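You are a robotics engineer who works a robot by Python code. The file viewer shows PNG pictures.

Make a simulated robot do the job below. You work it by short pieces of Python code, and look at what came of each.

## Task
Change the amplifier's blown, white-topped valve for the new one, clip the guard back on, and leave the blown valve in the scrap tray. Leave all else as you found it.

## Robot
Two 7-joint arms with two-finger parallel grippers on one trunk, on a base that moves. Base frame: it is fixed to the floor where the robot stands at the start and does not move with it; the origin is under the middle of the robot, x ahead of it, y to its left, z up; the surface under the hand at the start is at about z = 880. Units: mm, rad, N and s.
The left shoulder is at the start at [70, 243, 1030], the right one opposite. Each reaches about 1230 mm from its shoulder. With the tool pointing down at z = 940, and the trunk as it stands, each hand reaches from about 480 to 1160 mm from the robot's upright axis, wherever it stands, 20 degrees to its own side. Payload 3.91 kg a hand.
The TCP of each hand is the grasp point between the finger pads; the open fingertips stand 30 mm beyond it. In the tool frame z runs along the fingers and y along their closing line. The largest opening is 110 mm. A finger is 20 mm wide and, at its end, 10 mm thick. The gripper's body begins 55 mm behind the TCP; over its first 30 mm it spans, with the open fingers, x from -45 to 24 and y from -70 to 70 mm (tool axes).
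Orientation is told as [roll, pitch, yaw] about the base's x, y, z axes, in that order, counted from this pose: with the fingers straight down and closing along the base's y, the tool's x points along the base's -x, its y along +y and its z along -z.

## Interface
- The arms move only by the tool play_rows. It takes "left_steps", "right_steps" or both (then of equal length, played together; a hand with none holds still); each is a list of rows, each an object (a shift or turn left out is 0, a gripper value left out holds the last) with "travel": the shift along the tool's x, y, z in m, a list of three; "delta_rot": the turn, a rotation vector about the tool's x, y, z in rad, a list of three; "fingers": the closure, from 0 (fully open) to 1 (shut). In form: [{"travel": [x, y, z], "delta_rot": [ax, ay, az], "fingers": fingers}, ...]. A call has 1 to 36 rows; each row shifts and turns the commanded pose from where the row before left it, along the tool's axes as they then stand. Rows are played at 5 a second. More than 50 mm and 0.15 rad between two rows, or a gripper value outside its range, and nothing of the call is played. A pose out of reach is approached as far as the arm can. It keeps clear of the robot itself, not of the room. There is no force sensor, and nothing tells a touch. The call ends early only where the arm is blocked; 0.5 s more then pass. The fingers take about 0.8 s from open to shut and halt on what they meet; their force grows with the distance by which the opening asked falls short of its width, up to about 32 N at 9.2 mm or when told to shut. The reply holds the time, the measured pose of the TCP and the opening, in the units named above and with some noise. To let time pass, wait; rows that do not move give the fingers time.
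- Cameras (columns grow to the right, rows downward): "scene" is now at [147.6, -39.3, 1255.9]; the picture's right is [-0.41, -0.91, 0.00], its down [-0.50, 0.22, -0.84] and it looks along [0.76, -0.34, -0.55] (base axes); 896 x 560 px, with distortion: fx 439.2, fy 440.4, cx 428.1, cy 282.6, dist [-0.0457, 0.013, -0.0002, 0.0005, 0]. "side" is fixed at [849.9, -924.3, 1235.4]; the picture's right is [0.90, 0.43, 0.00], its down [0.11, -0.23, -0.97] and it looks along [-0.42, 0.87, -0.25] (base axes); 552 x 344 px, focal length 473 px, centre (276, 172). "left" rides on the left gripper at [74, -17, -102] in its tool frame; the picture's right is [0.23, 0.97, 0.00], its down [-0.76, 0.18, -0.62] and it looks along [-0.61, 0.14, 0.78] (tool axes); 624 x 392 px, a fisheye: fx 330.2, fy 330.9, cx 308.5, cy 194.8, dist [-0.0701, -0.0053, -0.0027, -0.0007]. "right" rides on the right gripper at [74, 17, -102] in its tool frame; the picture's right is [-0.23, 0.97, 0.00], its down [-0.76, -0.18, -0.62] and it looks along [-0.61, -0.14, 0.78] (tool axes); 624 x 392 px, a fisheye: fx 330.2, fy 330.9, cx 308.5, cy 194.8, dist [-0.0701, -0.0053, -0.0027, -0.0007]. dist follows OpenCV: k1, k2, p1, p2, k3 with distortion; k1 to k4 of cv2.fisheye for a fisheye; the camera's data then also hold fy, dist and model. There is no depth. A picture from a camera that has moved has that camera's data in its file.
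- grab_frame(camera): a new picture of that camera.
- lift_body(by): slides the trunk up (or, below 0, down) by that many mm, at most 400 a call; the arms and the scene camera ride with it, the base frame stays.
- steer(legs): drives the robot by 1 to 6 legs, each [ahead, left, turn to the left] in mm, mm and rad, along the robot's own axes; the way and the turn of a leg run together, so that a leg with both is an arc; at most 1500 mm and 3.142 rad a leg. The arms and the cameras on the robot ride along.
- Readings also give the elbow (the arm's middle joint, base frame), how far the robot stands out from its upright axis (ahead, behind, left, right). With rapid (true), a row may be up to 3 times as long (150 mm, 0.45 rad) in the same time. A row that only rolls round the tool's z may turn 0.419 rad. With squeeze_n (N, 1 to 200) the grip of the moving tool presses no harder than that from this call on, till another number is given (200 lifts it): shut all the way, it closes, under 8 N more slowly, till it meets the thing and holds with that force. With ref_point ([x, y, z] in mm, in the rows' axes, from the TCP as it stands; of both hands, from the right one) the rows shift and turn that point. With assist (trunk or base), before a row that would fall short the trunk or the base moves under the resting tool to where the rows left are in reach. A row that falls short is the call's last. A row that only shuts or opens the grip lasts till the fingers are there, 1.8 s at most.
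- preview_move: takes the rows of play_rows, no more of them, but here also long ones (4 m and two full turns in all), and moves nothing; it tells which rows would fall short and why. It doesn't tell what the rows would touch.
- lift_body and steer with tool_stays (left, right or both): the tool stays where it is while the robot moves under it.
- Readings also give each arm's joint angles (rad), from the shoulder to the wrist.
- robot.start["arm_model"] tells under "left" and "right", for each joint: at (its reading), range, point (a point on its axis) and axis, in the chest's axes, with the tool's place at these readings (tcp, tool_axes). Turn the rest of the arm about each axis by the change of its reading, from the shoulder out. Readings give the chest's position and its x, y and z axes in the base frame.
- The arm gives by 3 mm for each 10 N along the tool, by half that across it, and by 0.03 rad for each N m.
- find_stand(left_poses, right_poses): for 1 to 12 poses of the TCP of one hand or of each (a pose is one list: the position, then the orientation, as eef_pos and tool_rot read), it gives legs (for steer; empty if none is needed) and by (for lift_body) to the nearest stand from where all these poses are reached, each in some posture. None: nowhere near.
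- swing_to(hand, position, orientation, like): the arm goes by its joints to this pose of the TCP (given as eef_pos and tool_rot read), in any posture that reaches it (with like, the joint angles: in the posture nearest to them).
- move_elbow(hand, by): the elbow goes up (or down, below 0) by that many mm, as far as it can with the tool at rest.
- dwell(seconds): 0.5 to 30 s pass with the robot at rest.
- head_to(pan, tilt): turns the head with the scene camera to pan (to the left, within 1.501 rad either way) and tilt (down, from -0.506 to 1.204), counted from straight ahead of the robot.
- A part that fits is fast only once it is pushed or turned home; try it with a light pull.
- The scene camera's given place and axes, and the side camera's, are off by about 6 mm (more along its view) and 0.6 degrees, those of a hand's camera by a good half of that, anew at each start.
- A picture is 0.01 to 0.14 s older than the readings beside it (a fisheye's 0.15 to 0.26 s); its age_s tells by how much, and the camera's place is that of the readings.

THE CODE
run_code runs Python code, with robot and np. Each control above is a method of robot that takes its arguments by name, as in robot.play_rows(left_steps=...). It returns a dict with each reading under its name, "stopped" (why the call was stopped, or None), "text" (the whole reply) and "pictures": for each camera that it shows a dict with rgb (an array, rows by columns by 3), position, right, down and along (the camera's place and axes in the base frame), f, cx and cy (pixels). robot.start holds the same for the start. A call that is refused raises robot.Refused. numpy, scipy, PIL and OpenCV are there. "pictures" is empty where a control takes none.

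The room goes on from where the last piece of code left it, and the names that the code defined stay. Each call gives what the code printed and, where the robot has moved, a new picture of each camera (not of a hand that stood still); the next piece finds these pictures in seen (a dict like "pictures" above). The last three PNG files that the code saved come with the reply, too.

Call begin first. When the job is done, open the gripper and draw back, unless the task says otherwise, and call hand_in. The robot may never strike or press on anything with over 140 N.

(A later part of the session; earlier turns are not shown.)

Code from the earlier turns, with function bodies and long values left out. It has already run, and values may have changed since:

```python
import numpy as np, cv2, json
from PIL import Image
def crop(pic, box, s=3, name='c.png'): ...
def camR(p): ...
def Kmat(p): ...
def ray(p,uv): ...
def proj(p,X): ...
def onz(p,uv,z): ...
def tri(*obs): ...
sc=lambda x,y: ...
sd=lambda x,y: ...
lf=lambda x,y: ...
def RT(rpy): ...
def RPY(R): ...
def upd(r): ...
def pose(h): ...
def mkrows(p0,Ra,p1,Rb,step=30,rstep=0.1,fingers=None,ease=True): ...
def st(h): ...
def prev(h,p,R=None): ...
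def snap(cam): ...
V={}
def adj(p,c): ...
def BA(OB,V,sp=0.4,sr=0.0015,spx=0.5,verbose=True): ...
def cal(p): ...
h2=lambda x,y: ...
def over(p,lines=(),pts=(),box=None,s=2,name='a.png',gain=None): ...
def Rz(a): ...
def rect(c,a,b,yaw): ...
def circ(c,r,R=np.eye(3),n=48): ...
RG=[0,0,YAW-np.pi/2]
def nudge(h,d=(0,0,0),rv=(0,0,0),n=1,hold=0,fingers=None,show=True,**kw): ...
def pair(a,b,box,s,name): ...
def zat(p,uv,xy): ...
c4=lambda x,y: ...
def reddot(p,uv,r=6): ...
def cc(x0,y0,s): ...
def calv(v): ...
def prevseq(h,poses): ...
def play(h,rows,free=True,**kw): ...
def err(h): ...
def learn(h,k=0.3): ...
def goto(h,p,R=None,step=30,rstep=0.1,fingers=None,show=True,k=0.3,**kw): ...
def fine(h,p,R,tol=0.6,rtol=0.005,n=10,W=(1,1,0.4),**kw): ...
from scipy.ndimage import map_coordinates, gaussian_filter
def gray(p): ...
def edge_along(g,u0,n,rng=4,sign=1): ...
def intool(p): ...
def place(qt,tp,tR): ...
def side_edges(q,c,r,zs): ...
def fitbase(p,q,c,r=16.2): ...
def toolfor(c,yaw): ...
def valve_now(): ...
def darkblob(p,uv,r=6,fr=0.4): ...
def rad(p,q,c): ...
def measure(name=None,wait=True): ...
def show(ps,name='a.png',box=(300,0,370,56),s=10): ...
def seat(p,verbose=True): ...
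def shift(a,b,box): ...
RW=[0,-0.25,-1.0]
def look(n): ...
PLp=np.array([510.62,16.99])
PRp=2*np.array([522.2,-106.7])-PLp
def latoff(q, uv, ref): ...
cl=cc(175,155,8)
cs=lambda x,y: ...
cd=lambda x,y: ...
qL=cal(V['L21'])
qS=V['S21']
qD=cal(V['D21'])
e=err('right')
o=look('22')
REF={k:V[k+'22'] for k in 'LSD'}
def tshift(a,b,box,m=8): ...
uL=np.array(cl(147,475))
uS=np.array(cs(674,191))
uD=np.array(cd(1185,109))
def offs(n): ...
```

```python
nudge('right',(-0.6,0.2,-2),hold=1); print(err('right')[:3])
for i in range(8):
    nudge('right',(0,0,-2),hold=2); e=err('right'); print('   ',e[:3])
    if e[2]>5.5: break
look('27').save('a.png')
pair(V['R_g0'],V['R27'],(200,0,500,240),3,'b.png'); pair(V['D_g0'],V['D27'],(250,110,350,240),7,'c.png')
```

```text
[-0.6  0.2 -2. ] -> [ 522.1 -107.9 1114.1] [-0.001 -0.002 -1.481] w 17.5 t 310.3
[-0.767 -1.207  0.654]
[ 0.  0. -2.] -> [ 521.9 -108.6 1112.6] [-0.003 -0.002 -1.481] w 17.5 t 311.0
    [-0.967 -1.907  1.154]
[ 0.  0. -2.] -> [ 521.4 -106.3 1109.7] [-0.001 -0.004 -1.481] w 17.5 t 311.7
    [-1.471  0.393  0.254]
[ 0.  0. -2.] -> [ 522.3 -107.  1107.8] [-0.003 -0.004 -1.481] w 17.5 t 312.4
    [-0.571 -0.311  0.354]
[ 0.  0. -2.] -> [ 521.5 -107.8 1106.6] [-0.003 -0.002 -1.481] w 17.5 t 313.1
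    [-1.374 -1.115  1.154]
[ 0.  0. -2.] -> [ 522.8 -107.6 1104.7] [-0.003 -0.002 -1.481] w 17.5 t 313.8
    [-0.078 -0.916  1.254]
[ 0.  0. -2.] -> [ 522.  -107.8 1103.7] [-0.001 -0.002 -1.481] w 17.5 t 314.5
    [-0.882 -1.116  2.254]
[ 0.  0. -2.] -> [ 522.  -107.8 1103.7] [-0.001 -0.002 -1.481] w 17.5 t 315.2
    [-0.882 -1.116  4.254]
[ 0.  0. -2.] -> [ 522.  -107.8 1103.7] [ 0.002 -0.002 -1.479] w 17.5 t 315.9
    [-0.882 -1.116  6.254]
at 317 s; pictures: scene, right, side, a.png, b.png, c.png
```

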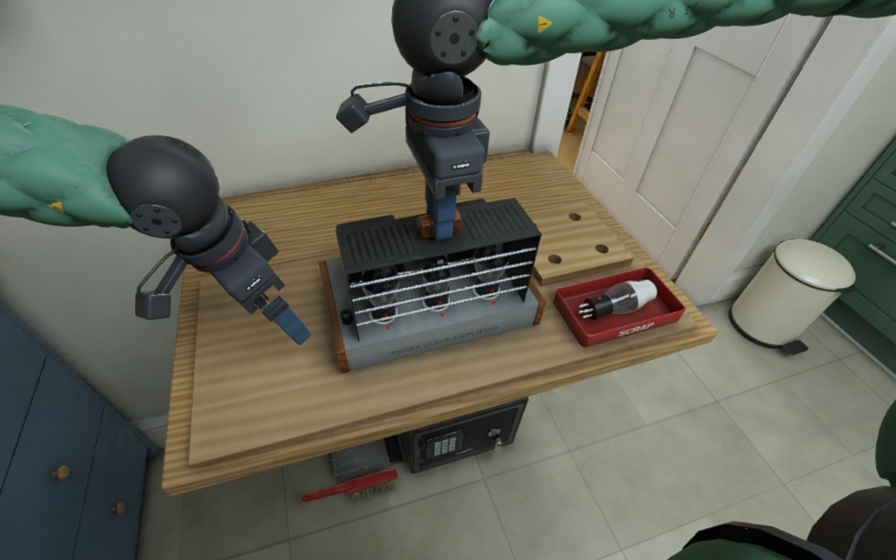

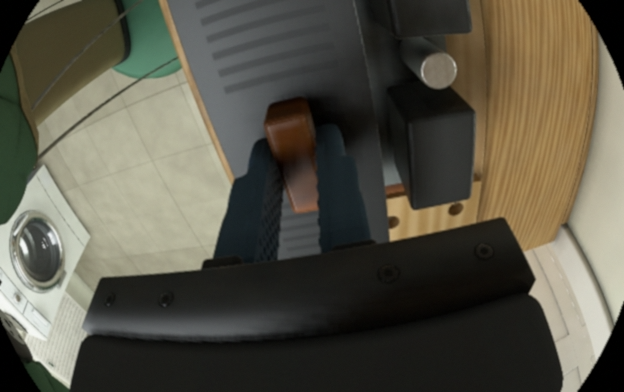

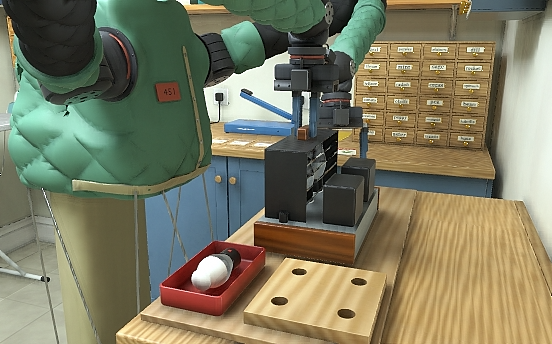

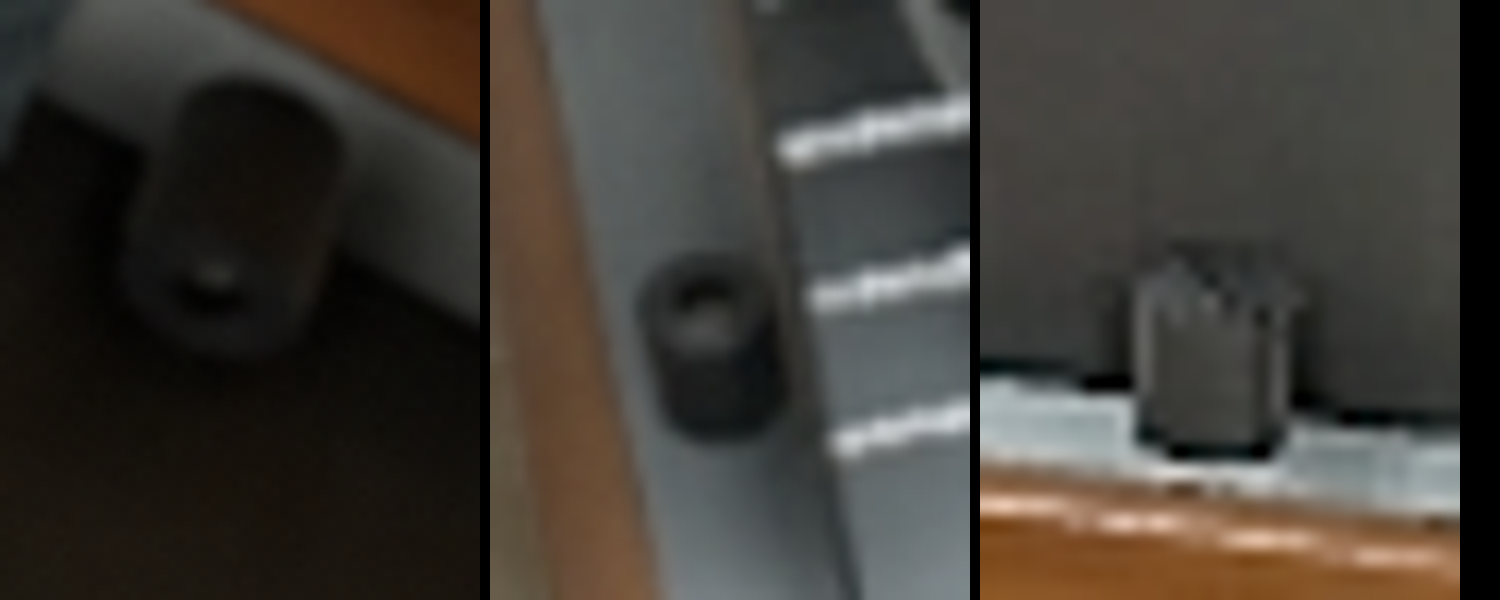

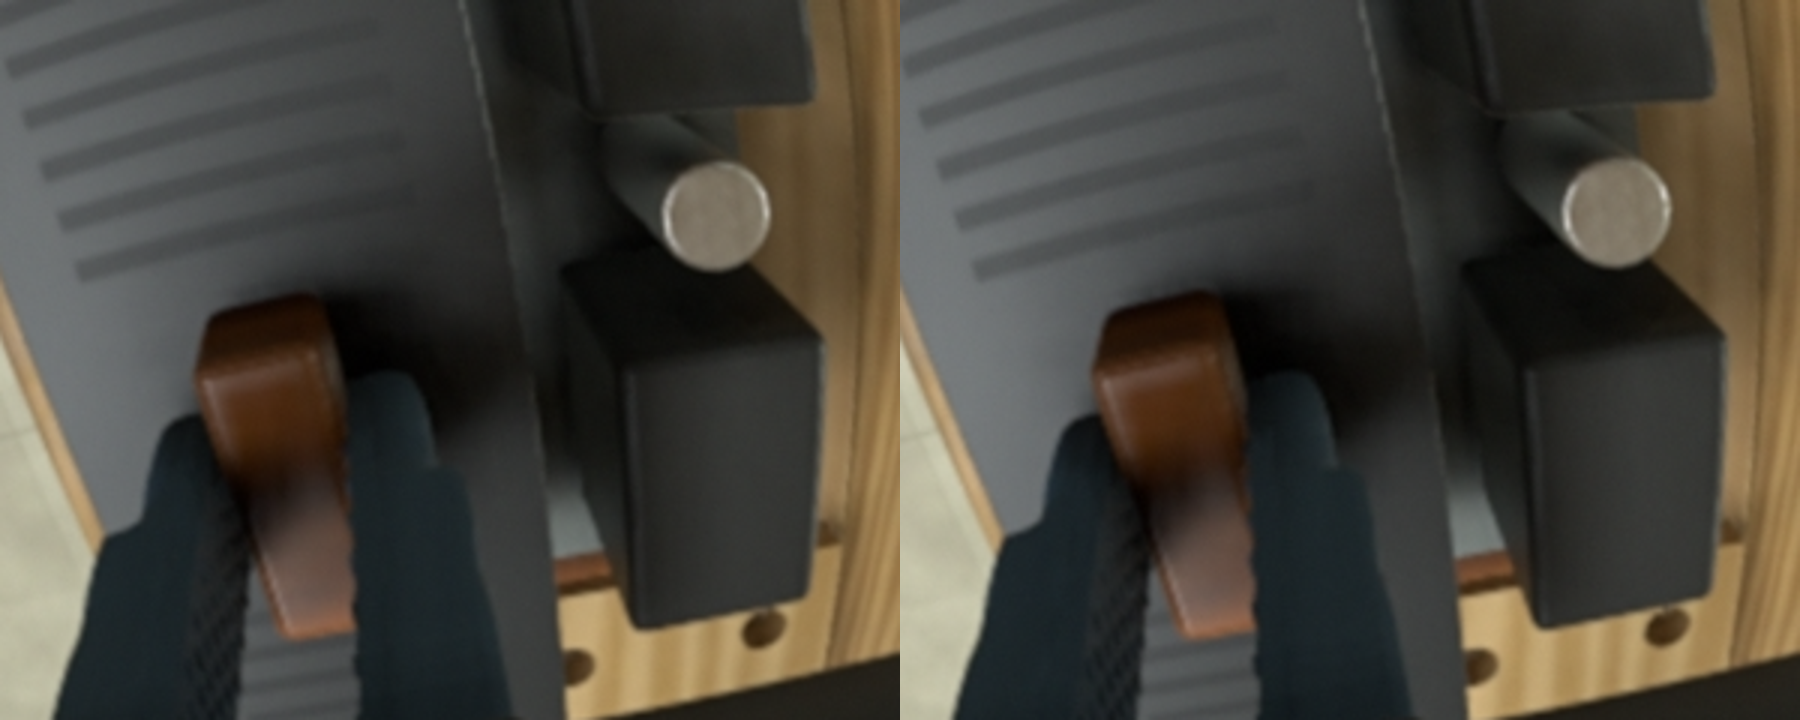

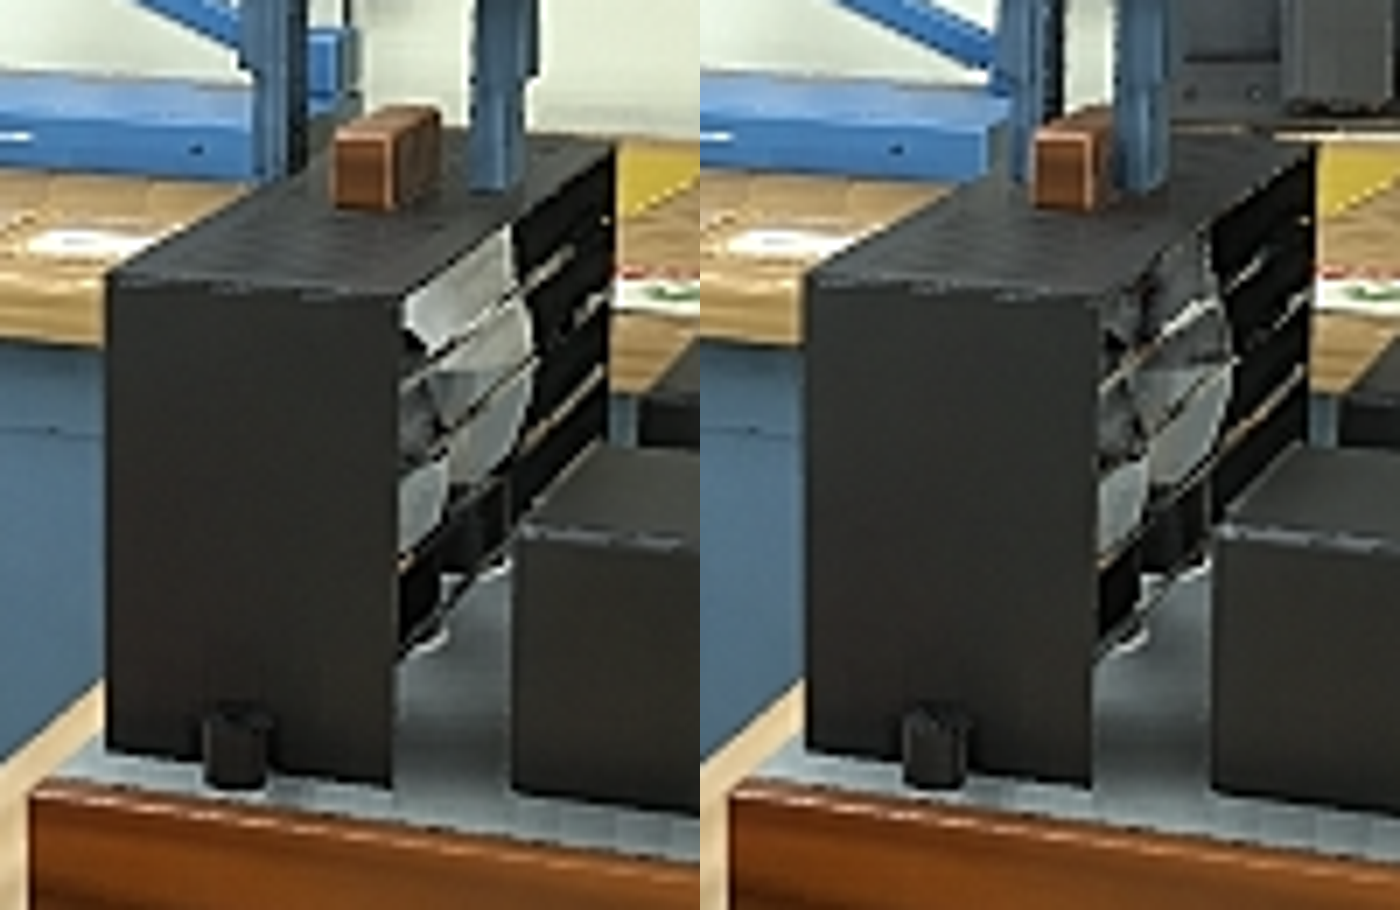

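```python
nudge('right',(0,-0.3,-1.5),hold=2); print(err('right')[:3])
nudge('right',(-0.4,-0.4,6),n=3,hold=2); print(err('right')[:3])
nudge('right',(0,0,2.2),hold=2); print(err('right')[:3]); look('28')
print('pull: sleeve shift',tshift(V['L27'],V['L28'],(188,163,220,200),6),tshift(V['D27'],V['D28'],(262,205,310,226),4))
nudge('right',(0,0,-7),n=4,hold=3); print(err('right')[:3])
nudge('right',(0,0,5.5),n=3,hold=1)
play('right',[{'fingers':0.8},{},{'fingers':0.55},{},{}]); st('right')
nudge('right',(0,0,40),n=5,hold=1,fingers=0.55); nudge('right',(0,0,60),n=3,hold=1,fingers=0.0)
look('29').save('a.png')
print('after: sleeve shift',tshift(V['L27'],V['L29'],(188,163,220,200),6),'vs start',tshift(V['D_g0'],V['D29'],(262,205,310,226),4),tshift(V['D0'],V['D29'],(262,140,312,160),4))
```

```text
[ 0.  -0.3 -1.5] -> [ 521.9 -107.8 1103.7] [ 0.002 -0.002 -1.479] w 17.5 t 317.2
[-0.978 -0.816  7.754]
[-0.4 -0.4  6. ] -> [ 521.9 -107.8 1103.7] [ 0.002 -0.002 -1.479] w 17.5 t 318.3
[-0.596 -0.417  1.753]
[0.  0.  2.2] -> [ 521.9 -107.8 1103.7] [ 0.002 -0.002 -1.479] w 17.5 t 319.0
[-0.602 -0.418 -0.447]
pull: sleeve shift (array([-0.294, -0.625]), np.float32(0.97470015)) (array([-0.037, -0.021]), np.float32(0.99922734))
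[ 0.  0. -7.] -> [ 521.9 -107.8 1103.7] [ 0.002 -0.002 -1.479] w 17.5 t 321.1
[-0.581 -0.416  6.553]
[0.  0.  5.5] -> [ 521.9 -107.8 1103.7] [ 0.002 -0.002 -1.479] w 17.5 t 322.0
right [ 522.  -106.5 1101.6] [ 0.    -0.002 -1.477] w 49.5 q [ 1.991  0.787 -1.789  2.347 -1.306  1.431 -0.152] elb [ 444.2 -601.2 1357.7]
[ 0.  0. 40.] -> [ 521.9 -108.6 1143. ] [ 0.    -0.002 -1.477] w 49.5 t 325.4
[ 0.  0. 60.] -> [ 523.2 -106.8 1204.2] [-0.003  0.    -1.478] w 109.8 t 326.6
after: sleeve shift (array([ 0.296, -0.445]), np.float32(0.9884211)) vs start (array([-0.12 , -0.016]), np.float32(0.99573016)) (array([-0.131, -0.031]), np.float32(0.9219291))
at 327 s; pictures: scene, right, side, a.png
```

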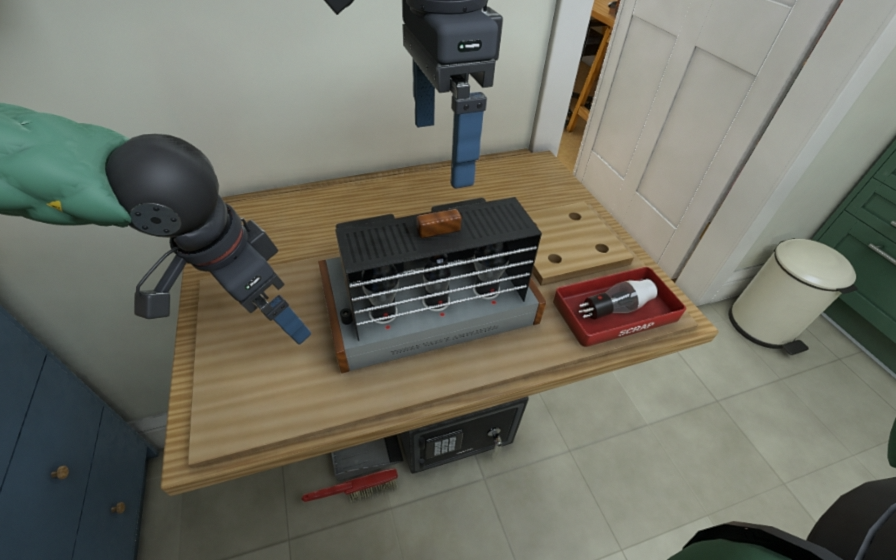

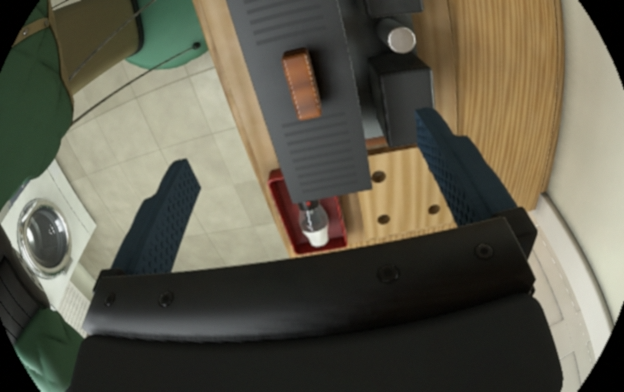

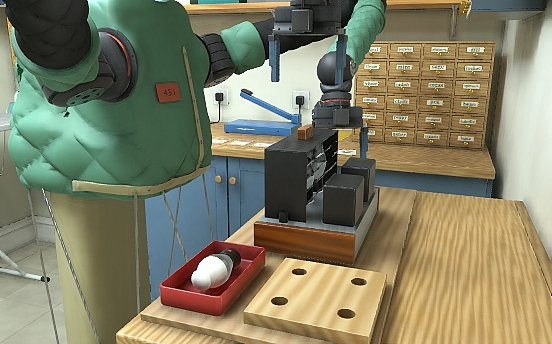

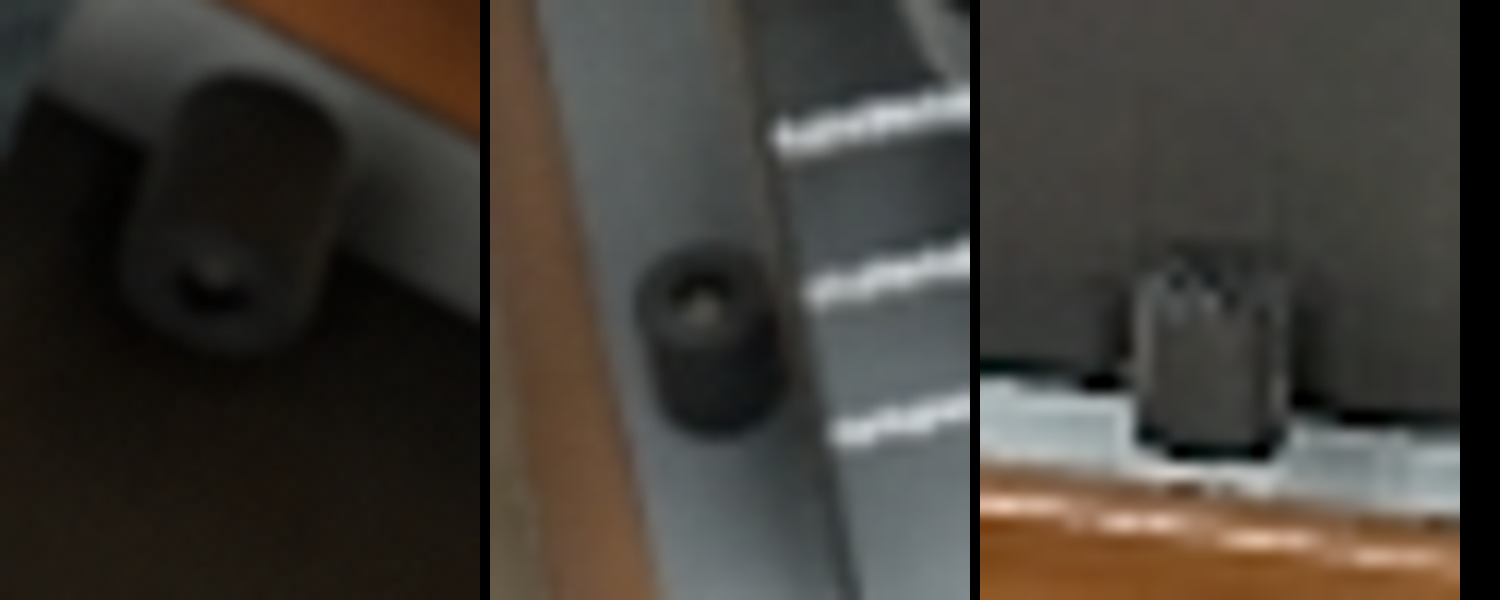

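```python
goto('right',[650,-380,1250],RG)
goto('left',[525,125,1150],RW,step=20)
prev('left',[560,40,1150],[0,0,-1.3])
goto('left',[560,40,1150],[0,0,-1.40],step=20); upd(robot.dwell(seconds=0.6)); V['L30']=snap('left'); V['S30']=snap('scene')
ims=[]
for v in ('L4','L30'):
    q=cal(V[v]); u,w=proj(q,[*PLp,958]); ims.append(over(q,box=(u-30,w-30,u+30,w+30),s=11,name=None,gain=0.7))
o=Image.new('RGB',(1330,660)); o.paste(ims[0],(0,0)); o.paste(ims[1],(670,0)); o.save('a.png')
pair(V['S1'],V['S30'],(310,185,560,385),4,'b.png')
```

```text
right [ 650.  -381.1 1249.9] [-0.003  0.003 -1.479] w 109.8 q [ 2.101  1.148 -1.721  1.976 -1.239  1.787 -0.815] elb [ 292.3 -720.4 1327.6]
   err [ 0.  -1.1 -0.1] [ 2.703  3.27  -5.699]
left [ 525.4  124.9 1148.7] [ 0.    -0.248 -1.003] w 110.0 q [ 2.258  0.892 -1.983  2.4   -1.286  1.141 -2.731] elb [ 363.1  641.6 1420.4]
   err [ 0.4 -0.1 -1.3] [ 1.685  1.078 -3.   ]
every row is in reach
left [ 560.2   38.7 1149.2] [ 0.001  0.002 -1.4  ] w 110.0 q [ 1.881  0.651 -1.588  2.201 -1.278  1.564 -2.993] elb [ 499.7  540.5 1336.4]
   err [ 0.2 -1.3 -0.8] [ 2.141 -0.646 -0.001]
at 337 s; pictures: scene, right, left, side, a.png, b.png
```

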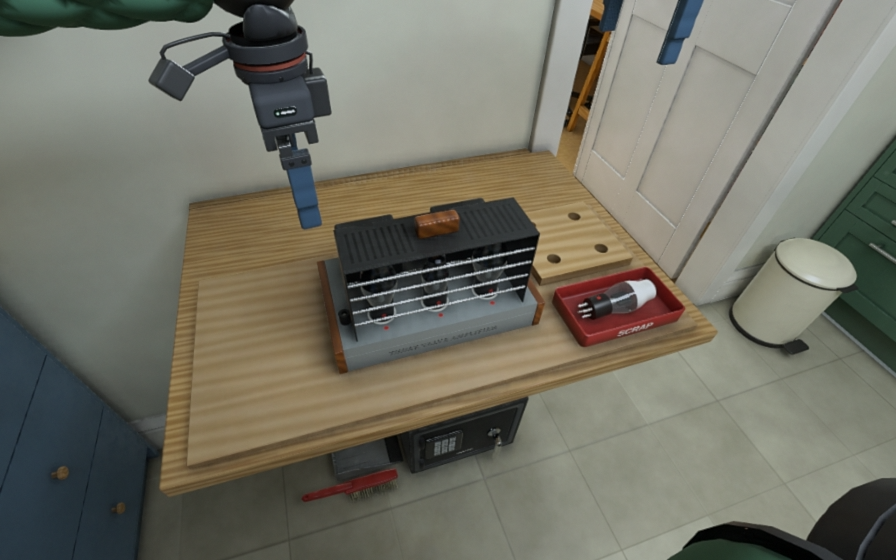

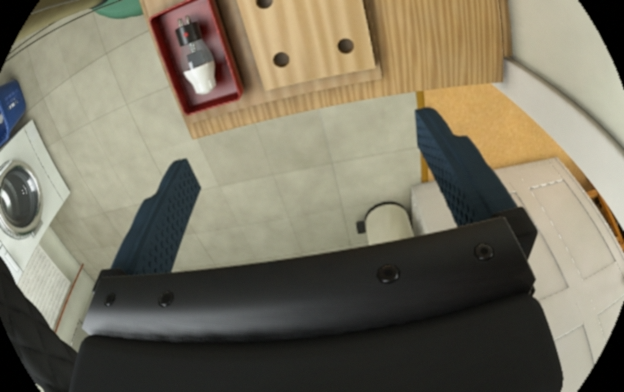

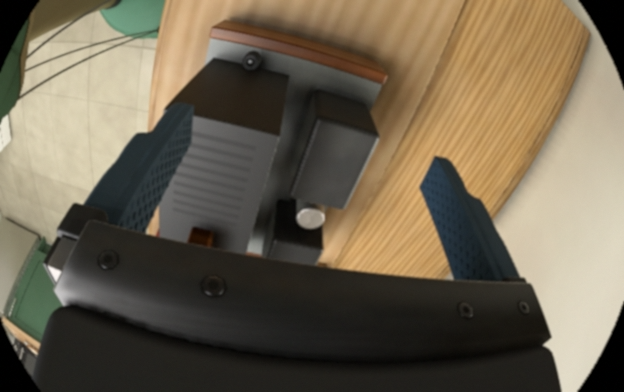

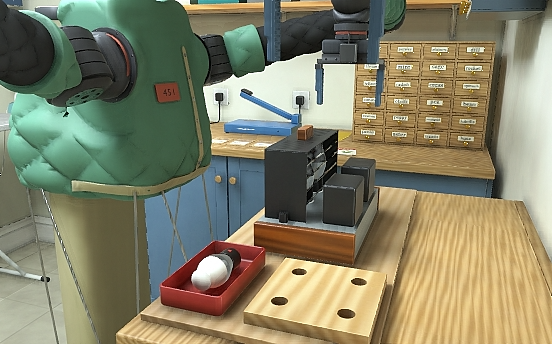

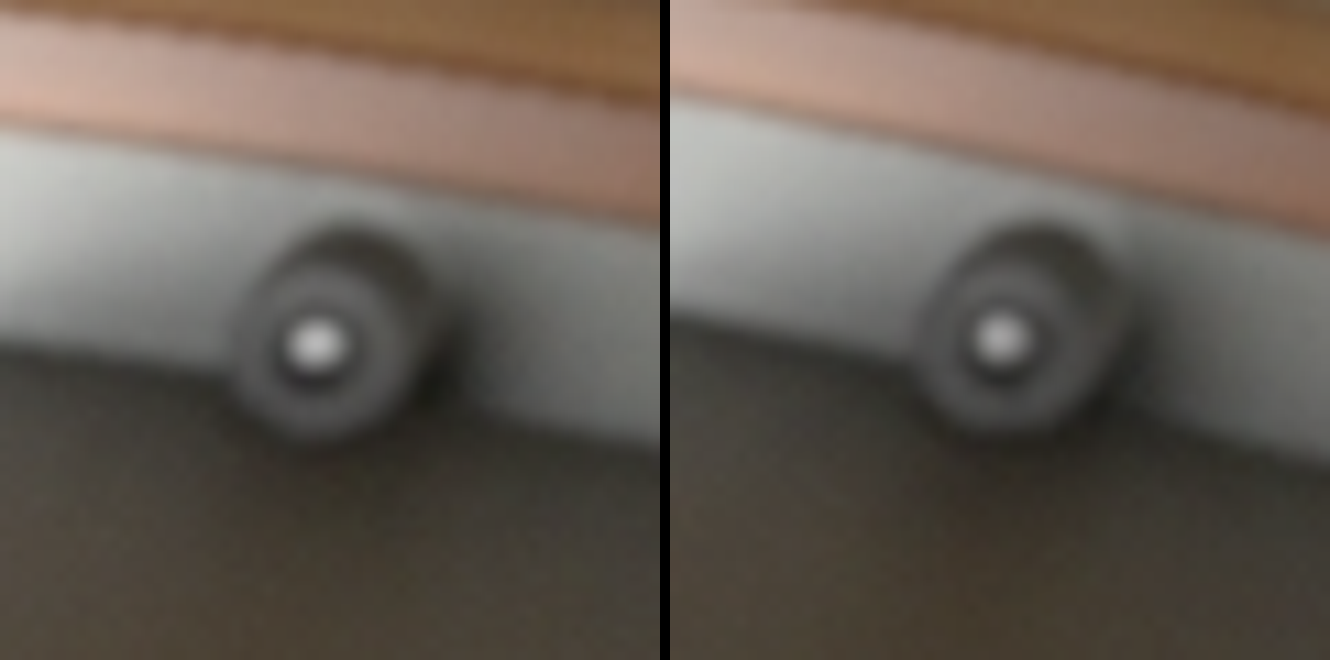

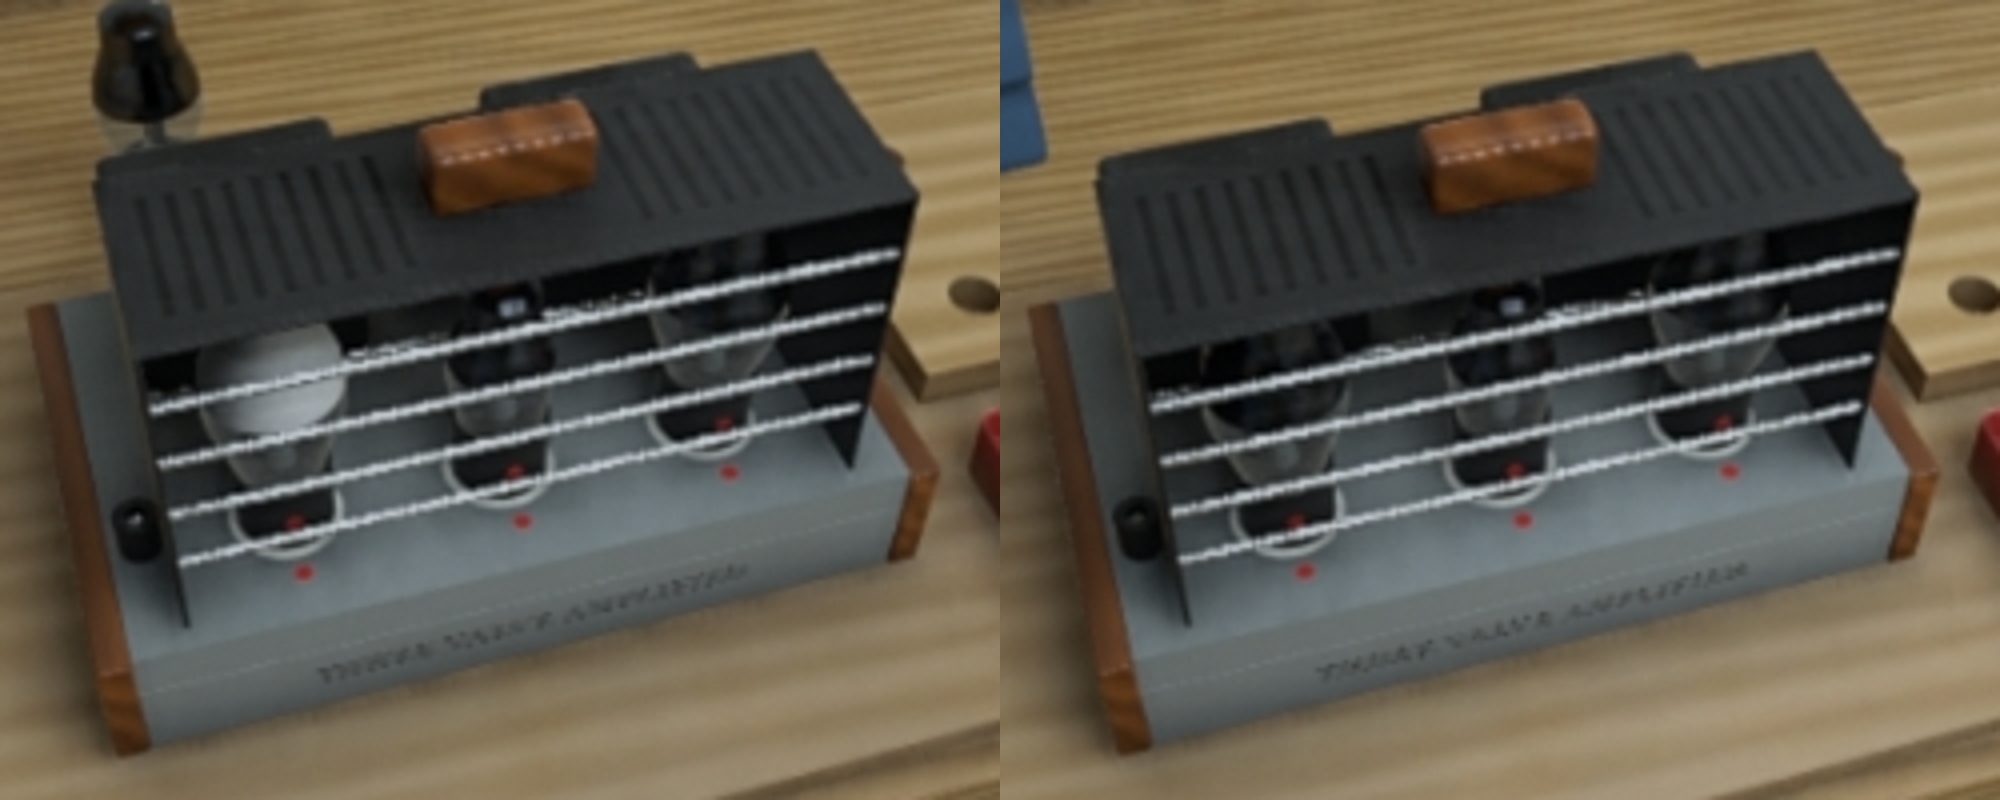

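```python
goto('left',[610,210,1250],[0,0,-0.3])
upd(robot.dwell(seconds=2.0)); st('left'); st('right')
```

```text
left [ 610.9  208.9 1250.2] [ 0.     0.    -0.301] w 110.0 q [ 2.059  0.93  -1.635  2.098 -1.159  1.702 -2.257] elb [ 381.3  652.7 1362.8]
   err [ 0.9 -1.1  0.2] [-0.  0. -1.]
left [ 610.6  209.1 1249.9] [ 0.     0.002 -0.301] w 110.0 q [ 2.059  0.93  -1.635  2.098 -1.159  1.702 -2.257] elb [ 381.3  652.7 1362.8]
right [ 650.2 -381.6 1249.7] [-0.003  0.003 -1.479] w 109.8 q [ 2.107  1.15  -1.728  1.977 -1.239  1.785 -0.817] elb [ 291.1 -723.  1326.4]
at 343 s; pictures: scene, left, side
```

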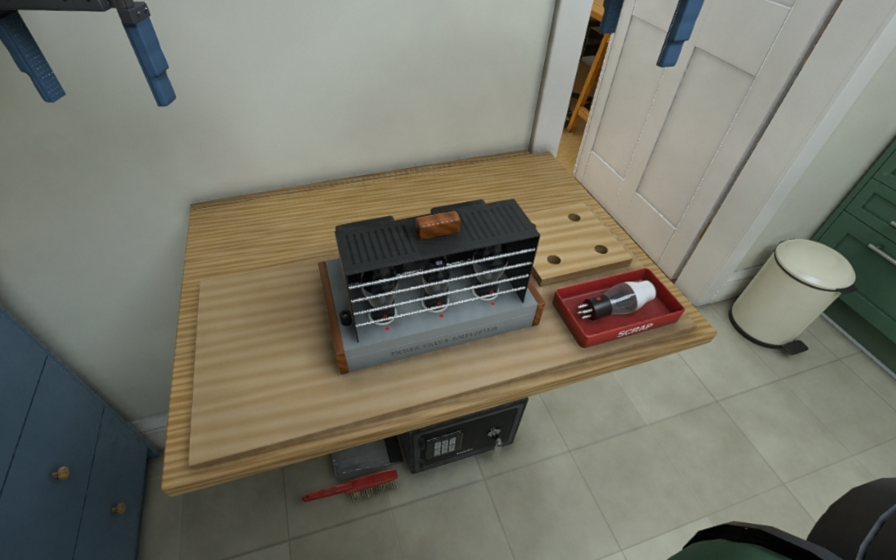

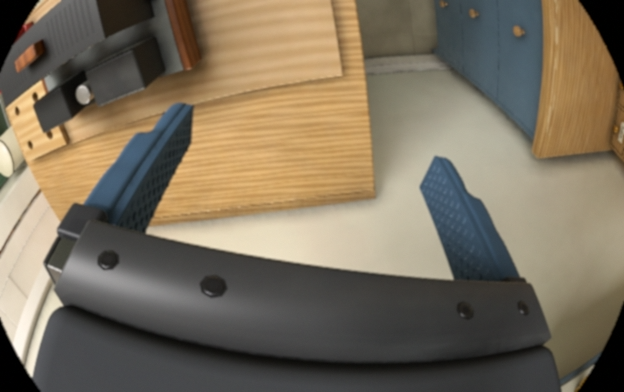

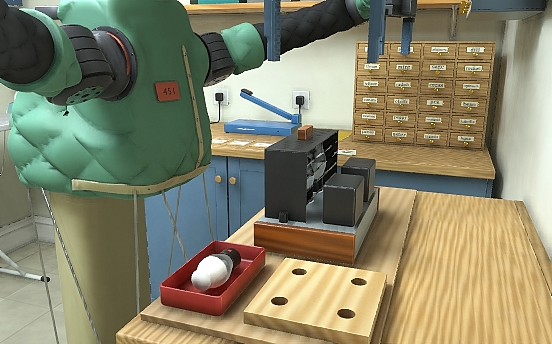

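Request:
hand_in()

```text
Handed in.
```

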